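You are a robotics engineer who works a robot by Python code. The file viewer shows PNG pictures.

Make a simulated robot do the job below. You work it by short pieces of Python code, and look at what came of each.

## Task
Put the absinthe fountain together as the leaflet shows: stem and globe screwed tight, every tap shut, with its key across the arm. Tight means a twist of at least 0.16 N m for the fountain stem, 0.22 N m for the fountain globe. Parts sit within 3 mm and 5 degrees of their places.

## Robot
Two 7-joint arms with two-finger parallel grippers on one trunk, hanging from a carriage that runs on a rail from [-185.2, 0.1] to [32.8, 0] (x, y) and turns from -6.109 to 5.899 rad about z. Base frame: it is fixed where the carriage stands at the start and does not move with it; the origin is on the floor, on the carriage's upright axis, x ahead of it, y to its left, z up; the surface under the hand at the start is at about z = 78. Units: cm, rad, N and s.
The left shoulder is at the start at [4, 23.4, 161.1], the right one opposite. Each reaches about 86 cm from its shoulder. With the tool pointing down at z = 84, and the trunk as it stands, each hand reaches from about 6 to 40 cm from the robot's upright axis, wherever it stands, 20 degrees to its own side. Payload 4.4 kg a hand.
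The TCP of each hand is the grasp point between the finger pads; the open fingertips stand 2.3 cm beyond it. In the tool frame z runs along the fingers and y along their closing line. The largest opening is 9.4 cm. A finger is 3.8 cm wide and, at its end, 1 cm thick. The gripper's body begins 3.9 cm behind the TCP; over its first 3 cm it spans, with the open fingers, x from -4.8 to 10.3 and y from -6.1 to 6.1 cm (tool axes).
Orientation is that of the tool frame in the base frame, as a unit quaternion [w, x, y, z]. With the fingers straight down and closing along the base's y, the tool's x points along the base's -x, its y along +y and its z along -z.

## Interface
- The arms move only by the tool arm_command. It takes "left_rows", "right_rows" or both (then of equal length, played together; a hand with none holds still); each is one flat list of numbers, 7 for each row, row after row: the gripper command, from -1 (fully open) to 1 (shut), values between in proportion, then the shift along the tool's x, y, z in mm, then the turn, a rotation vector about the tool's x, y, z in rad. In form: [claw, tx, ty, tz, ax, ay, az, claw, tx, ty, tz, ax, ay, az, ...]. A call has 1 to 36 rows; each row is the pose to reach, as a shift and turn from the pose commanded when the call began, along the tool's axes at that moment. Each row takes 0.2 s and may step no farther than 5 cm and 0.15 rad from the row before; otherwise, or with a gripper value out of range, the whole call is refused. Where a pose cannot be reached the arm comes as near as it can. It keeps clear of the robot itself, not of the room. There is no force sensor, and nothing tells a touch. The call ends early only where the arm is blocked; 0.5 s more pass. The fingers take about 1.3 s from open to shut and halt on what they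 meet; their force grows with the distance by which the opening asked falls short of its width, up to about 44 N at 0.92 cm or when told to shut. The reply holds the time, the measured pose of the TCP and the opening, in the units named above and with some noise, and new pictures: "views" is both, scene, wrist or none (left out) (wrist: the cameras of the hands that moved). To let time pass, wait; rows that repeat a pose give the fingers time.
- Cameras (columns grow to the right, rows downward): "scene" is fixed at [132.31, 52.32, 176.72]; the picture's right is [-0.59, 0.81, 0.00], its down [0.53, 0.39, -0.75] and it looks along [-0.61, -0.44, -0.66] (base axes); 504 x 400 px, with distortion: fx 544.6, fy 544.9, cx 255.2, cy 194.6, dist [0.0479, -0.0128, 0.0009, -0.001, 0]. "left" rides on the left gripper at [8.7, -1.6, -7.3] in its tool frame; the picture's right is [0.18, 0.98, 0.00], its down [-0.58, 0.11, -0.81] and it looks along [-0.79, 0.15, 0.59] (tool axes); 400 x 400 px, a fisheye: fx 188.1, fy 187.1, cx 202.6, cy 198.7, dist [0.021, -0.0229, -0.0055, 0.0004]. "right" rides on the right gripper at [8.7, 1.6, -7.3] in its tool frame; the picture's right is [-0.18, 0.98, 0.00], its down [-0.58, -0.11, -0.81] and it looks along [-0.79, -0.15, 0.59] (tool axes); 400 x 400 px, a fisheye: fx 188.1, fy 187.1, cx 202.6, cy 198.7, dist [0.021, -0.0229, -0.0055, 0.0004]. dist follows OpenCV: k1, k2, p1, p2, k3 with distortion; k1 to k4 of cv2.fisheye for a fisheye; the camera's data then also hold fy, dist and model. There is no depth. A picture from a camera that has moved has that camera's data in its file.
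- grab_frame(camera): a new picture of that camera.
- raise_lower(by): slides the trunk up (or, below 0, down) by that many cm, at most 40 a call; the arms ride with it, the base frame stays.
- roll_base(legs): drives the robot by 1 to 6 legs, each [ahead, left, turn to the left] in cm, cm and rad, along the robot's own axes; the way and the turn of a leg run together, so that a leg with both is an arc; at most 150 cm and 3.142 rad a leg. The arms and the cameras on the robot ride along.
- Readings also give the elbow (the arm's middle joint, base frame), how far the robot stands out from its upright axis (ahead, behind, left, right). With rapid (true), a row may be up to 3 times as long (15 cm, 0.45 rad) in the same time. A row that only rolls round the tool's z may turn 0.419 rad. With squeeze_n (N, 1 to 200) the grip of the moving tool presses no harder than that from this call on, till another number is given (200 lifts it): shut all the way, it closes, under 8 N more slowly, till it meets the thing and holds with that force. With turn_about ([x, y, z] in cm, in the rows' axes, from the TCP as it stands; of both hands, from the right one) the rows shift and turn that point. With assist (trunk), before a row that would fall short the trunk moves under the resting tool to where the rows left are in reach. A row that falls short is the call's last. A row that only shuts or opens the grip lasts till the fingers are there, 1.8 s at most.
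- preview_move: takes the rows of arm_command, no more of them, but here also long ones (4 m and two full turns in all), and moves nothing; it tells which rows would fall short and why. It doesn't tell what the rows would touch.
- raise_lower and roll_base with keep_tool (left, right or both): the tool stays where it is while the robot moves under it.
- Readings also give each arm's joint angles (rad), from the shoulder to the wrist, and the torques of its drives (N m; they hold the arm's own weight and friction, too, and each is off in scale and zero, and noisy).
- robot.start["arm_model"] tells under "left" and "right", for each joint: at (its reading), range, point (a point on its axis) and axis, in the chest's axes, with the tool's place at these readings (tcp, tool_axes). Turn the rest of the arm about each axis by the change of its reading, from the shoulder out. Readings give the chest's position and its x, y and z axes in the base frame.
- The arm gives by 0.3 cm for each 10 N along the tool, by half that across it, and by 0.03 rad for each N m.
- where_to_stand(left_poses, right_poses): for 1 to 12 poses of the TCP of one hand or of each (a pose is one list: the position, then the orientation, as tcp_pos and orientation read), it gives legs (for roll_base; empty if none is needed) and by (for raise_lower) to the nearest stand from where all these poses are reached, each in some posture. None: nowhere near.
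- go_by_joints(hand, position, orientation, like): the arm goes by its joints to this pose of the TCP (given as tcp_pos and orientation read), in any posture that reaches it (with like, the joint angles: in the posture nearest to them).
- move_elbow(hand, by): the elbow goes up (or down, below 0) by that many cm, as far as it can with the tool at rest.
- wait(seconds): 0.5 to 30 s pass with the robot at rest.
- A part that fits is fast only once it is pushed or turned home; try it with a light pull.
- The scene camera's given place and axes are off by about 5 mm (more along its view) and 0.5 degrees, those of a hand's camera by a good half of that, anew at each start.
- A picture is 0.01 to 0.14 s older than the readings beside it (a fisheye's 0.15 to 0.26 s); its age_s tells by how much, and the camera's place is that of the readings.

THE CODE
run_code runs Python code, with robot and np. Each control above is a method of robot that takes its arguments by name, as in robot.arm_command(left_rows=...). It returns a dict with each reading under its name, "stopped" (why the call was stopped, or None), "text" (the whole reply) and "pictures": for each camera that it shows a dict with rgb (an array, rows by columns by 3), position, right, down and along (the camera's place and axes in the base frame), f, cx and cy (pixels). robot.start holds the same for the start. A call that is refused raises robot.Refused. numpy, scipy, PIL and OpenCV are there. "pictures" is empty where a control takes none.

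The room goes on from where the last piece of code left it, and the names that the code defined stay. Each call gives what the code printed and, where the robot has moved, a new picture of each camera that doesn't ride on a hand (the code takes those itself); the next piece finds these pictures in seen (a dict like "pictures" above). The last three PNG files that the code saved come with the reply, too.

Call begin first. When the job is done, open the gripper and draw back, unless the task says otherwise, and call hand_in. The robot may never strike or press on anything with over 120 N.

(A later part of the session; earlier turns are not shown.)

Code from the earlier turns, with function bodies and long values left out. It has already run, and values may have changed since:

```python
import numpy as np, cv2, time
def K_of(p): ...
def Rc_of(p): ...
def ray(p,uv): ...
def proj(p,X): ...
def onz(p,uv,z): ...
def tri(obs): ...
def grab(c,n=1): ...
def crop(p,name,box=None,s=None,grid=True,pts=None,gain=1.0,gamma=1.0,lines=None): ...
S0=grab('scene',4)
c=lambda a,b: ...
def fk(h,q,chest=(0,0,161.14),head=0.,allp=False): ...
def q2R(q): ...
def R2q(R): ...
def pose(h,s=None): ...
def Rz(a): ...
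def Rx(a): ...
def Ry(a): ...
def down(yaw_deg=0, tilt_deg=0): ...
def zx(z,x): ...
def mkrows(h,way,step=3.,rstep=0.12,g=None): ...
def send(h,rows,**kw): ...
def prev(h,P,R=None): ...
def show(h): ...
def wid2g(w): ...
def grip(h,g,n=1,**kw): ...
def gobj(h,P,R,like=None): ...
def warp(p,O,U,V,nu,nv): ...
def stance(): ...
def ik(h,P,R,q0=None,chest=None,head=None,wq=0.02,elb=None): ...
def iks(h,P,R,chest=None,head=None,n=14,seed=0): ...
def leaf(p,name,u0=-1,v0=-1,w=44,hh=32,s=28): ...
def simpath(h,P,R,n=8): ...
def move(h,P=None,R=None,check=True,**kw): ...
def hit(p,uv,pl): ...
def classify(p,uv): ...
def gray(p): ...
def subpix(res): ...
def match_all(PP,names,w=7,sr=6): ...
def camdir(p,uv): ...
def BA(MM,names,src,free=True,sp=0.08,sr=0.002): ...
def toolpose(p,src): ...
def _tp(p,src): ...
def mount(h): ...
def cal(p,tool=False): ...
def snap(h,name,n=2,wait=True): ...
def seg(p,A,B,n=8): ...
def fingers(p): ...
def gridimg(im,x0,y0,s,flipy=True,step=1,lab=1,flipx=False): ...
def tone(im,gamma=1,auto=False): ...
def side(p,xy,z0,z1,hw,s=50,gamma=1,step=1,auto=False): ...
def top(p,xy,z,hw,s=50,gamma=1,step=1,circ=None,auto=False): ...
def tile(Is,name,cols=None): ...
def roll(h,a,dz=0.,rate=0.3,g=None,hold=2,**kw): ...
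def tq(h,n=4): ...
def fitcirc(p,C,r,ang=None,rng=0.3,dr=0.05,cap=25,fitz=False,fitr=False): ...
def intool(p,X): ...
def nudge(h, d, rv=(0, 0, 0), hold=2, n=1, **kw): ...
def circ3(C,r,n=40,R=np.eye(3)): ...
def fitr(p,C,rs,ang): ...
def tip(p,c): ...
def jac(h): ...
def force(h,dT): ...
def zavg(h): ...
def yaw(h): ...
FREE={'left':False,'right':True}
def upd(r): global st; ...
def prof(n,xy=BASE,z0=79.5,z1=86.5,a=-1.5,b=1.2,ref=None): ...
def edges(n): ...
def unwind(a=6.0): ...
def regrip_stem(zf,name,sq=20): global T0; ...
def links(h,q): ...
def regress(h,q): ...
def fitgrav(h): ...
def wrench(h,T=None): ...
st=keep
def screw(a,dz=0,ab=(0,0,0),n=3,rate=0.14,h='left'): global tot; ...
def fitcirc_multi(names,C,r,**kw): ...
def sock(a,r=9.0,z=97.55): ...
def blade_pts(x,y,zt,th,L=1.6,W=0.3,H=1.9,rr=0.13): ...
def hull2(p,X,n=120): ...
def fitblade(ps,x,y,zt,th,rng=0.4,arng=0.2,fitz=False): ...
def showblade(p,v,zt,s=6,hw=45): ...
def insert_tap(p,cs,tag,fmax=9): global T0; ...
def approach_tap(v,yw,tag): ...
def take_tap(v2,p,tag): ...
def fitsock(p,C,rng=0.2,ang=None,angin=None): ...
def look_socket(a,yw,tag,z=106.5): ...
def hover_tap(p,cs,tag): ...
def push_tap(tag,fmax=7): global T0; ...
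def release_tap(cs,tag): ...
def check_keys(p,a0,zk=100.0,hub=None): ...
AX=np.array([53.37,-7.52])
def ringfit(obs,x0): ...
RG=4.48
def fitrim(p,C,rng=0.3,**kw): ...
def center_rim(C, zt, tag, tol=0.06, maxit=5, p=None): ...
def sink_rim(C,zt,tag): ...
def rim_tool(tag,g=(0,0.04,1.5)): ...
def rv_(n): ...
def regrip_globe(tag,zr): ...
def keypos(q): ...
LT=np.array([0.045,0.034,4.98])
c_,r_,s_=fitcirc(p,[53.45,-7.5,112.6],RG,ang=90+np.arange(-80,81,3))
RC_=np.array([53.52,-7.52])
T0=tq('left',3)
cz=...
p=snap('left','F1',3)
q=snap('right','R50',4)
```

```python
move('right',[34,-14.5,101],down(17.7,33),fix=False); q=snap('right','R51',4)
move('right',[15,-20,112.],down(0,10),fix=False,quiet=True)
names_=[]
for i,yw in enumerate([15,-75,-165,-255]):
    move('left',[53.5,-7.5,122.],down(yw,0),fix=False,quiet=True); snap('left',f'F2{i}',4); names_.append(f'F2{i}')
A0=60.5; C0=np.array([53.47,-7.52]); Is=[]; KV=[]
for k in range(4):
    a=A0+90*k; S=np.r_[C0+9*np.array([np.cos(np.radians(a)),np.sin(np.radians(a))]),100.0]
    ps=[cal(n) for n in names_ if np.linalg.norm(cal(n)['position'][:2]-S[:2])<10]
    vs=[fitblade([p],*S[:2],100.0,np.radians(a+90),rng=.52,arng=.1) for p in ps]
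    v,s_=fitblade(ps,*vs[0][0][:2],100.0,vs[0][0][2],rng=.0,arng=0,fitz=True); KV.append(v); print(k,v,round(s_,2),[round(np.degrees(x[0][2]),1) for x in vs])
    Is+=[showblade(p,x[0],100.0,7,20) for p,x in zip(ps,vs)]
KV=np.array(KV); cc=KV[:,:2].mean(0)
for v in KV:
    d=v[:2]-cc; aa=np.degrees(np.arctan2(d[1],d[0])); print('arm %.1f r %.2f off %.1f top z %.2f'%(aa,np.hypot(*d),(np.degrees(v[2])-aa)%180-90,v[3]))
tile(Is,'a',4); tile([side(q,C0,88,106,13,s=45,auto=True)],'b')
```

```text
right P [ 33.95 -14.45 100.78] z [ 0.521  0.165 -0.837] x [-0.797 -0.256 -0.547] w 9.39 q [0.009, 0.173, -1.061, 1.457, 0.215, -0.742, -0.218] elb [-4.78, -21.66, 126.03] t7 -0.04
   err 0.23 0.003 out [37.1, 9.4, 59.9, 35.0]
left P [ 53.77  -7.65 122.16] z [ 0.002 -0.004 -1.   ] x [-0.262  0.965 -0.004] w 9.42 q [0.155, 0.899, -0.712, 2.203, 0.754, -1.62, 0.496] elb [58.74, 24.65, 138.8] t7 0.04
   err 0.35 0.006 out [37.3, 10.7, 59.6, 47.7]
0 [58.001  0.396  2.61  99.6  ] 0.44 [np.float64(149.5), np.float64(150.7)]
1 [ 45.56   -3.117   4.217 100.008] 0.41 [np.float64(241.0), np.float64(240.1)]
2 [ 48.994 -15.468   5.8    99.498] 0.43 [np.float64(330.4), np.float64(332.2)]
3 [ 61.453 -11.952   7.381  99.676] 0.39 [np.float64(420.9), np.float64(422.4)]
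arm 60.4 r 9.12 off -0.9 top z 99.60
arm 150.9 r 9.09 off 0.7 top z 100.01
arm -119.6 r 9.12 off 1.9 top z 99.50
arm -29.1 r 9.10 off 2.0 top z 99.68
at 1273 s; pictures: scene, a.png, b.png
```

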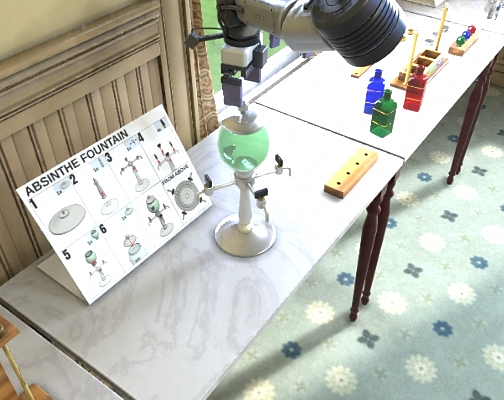

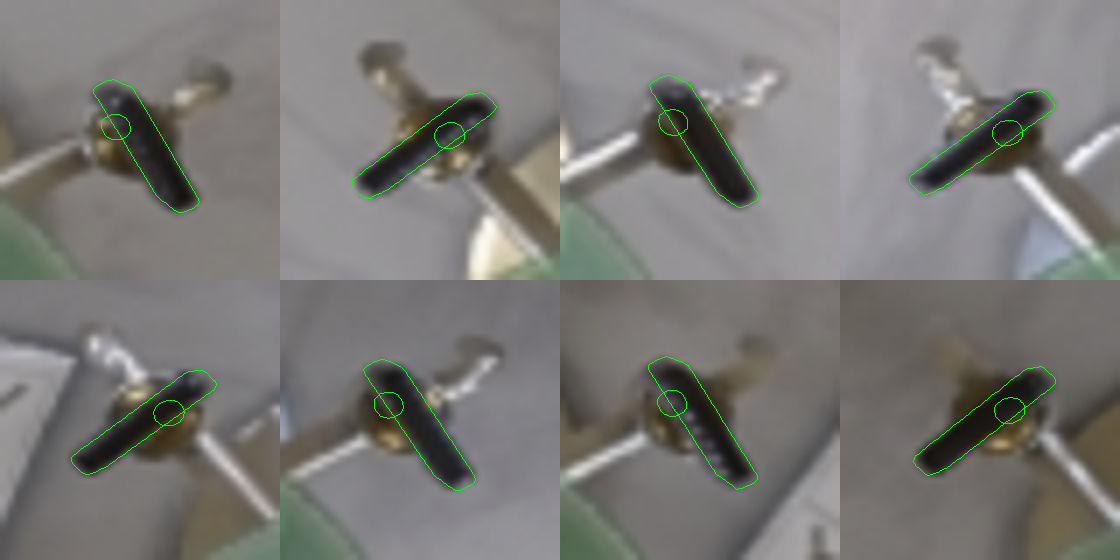

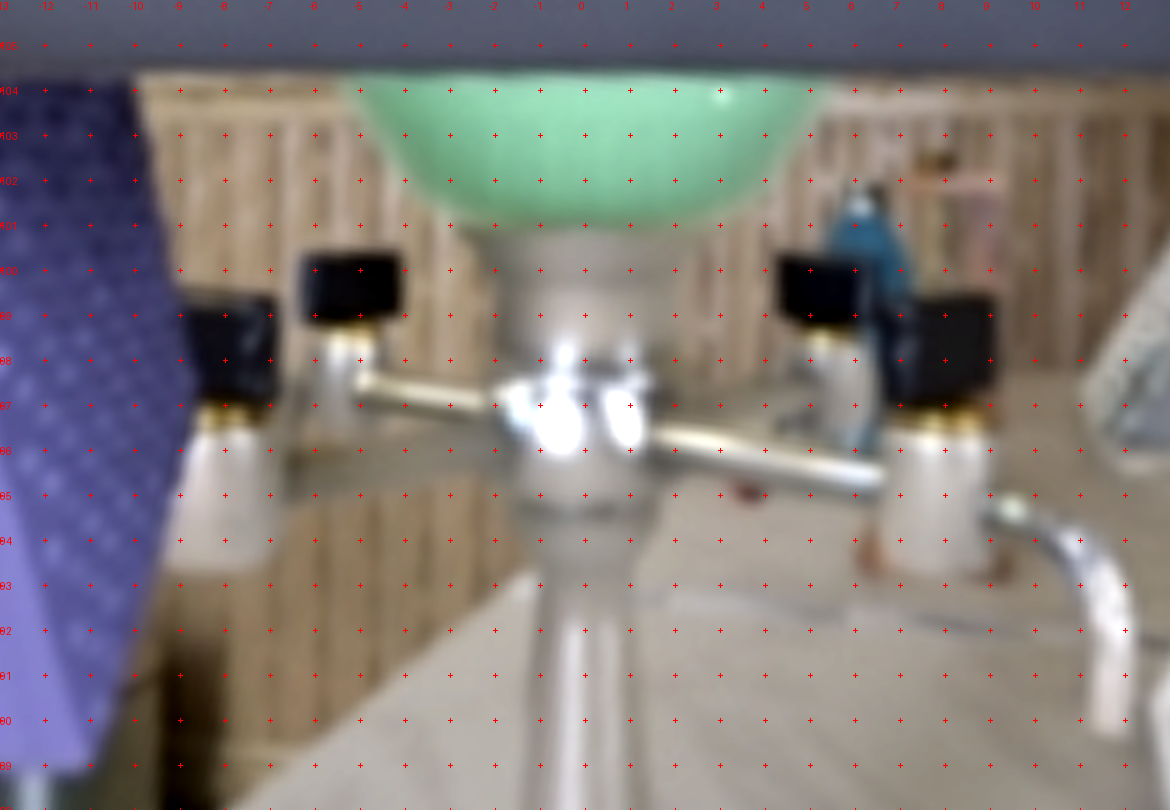

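```python
move('left',[53.5,-7.5,123.],down(-165,0),fix=False,quiet=True)
move('left',[53.5,-7.5,123.],down(-90,0),fix=False,quiet=True)
move('right',[-4,-26,117.],down(-25,0),fix=False,quiet=True)
move('left',[36,-7,121],down(-90,0),fix=False,quiet=True)
move('left',[24,-7,116],down(-90,0),fix=False)
upd(robot.wait(seconds=3)); print(st['left_gripper_width'],st['right_gripper_width'])
S2=grab('scene',4)
tile([crop(S0,None,s=1.5,grid=False),crop(S2,None,s=1.5,grid=False)],'a'); crop(S2,'b',(180,90,320,270),s=5,grid=False,gamma=1.4)
```

```text
right P [ -3.95 -25.83 117.45] z [-0.001  0.006 -1.   ] x [-0.906  0.424  0.003] w 9.39 q [-0.745, 0.967, -0.445, 2.428, 0.272, -1.312, 0.492] elb [-34.57, -26.9, 144.83] t7 -0.12
   err 0.48 0.006 out [37.0, 16.7, 60.6, 61.6]
left P [ 24.1   -7.14 115.98] z [-0.003 -0.003 -1.   ] x [ 0.006  1.    -0.003] w 9.42 q [-0.002, 0.417, -1.285, 2.206, 0.117, -1.801, 0.646] elb [43.36, 18.67, 127.84] t7 -0.02
   err 0.17 0.007 out [27.1, 16.7, 42.8, 61.6]
9.42 9.39
at 1289 s; pictures: scene, a.png, b.png
```

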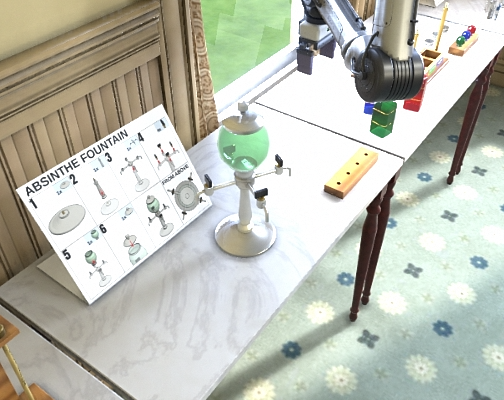

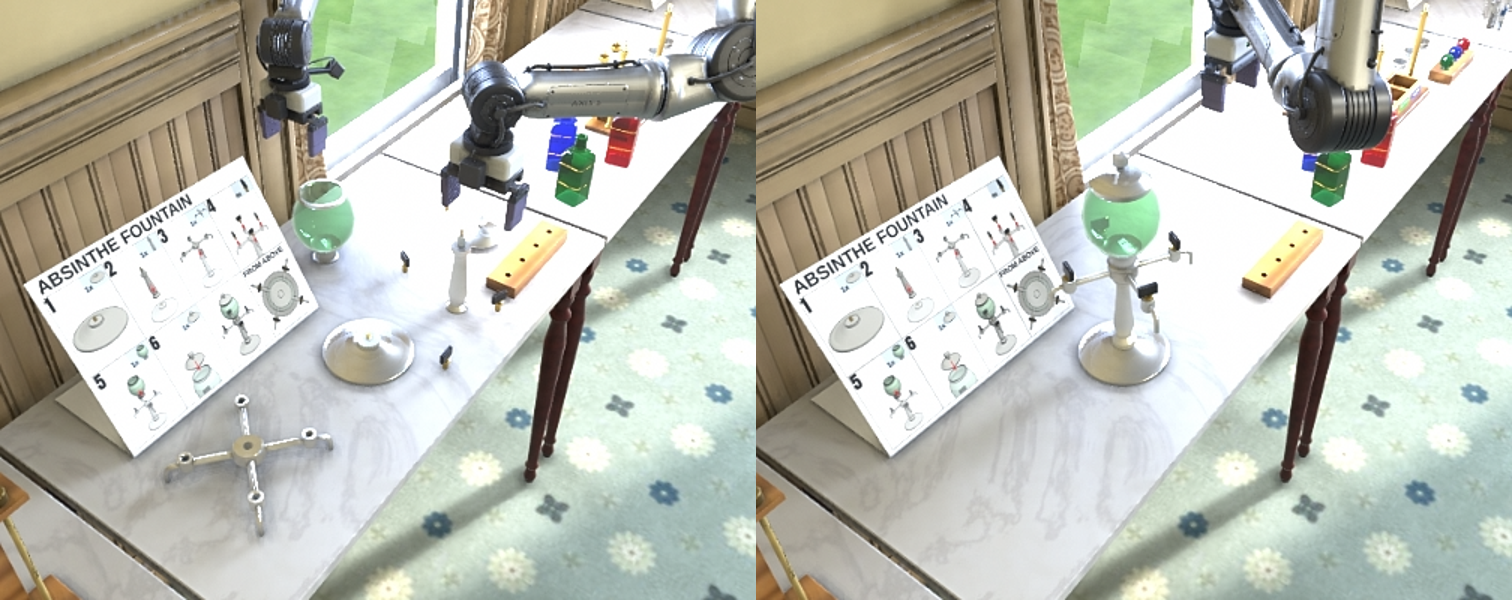

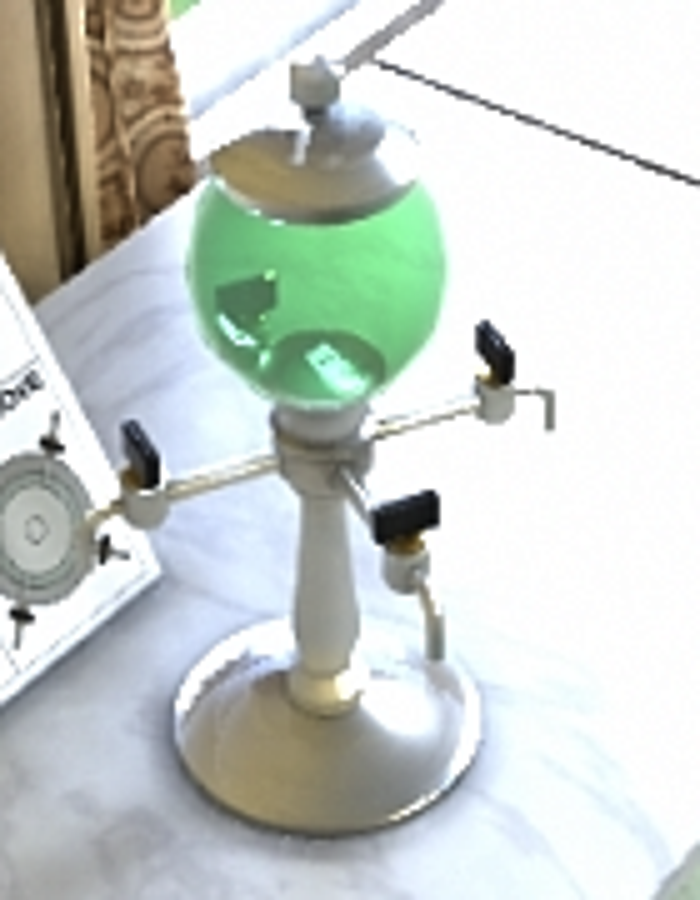

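Request:
hand_in()

```text
Handed in.
```

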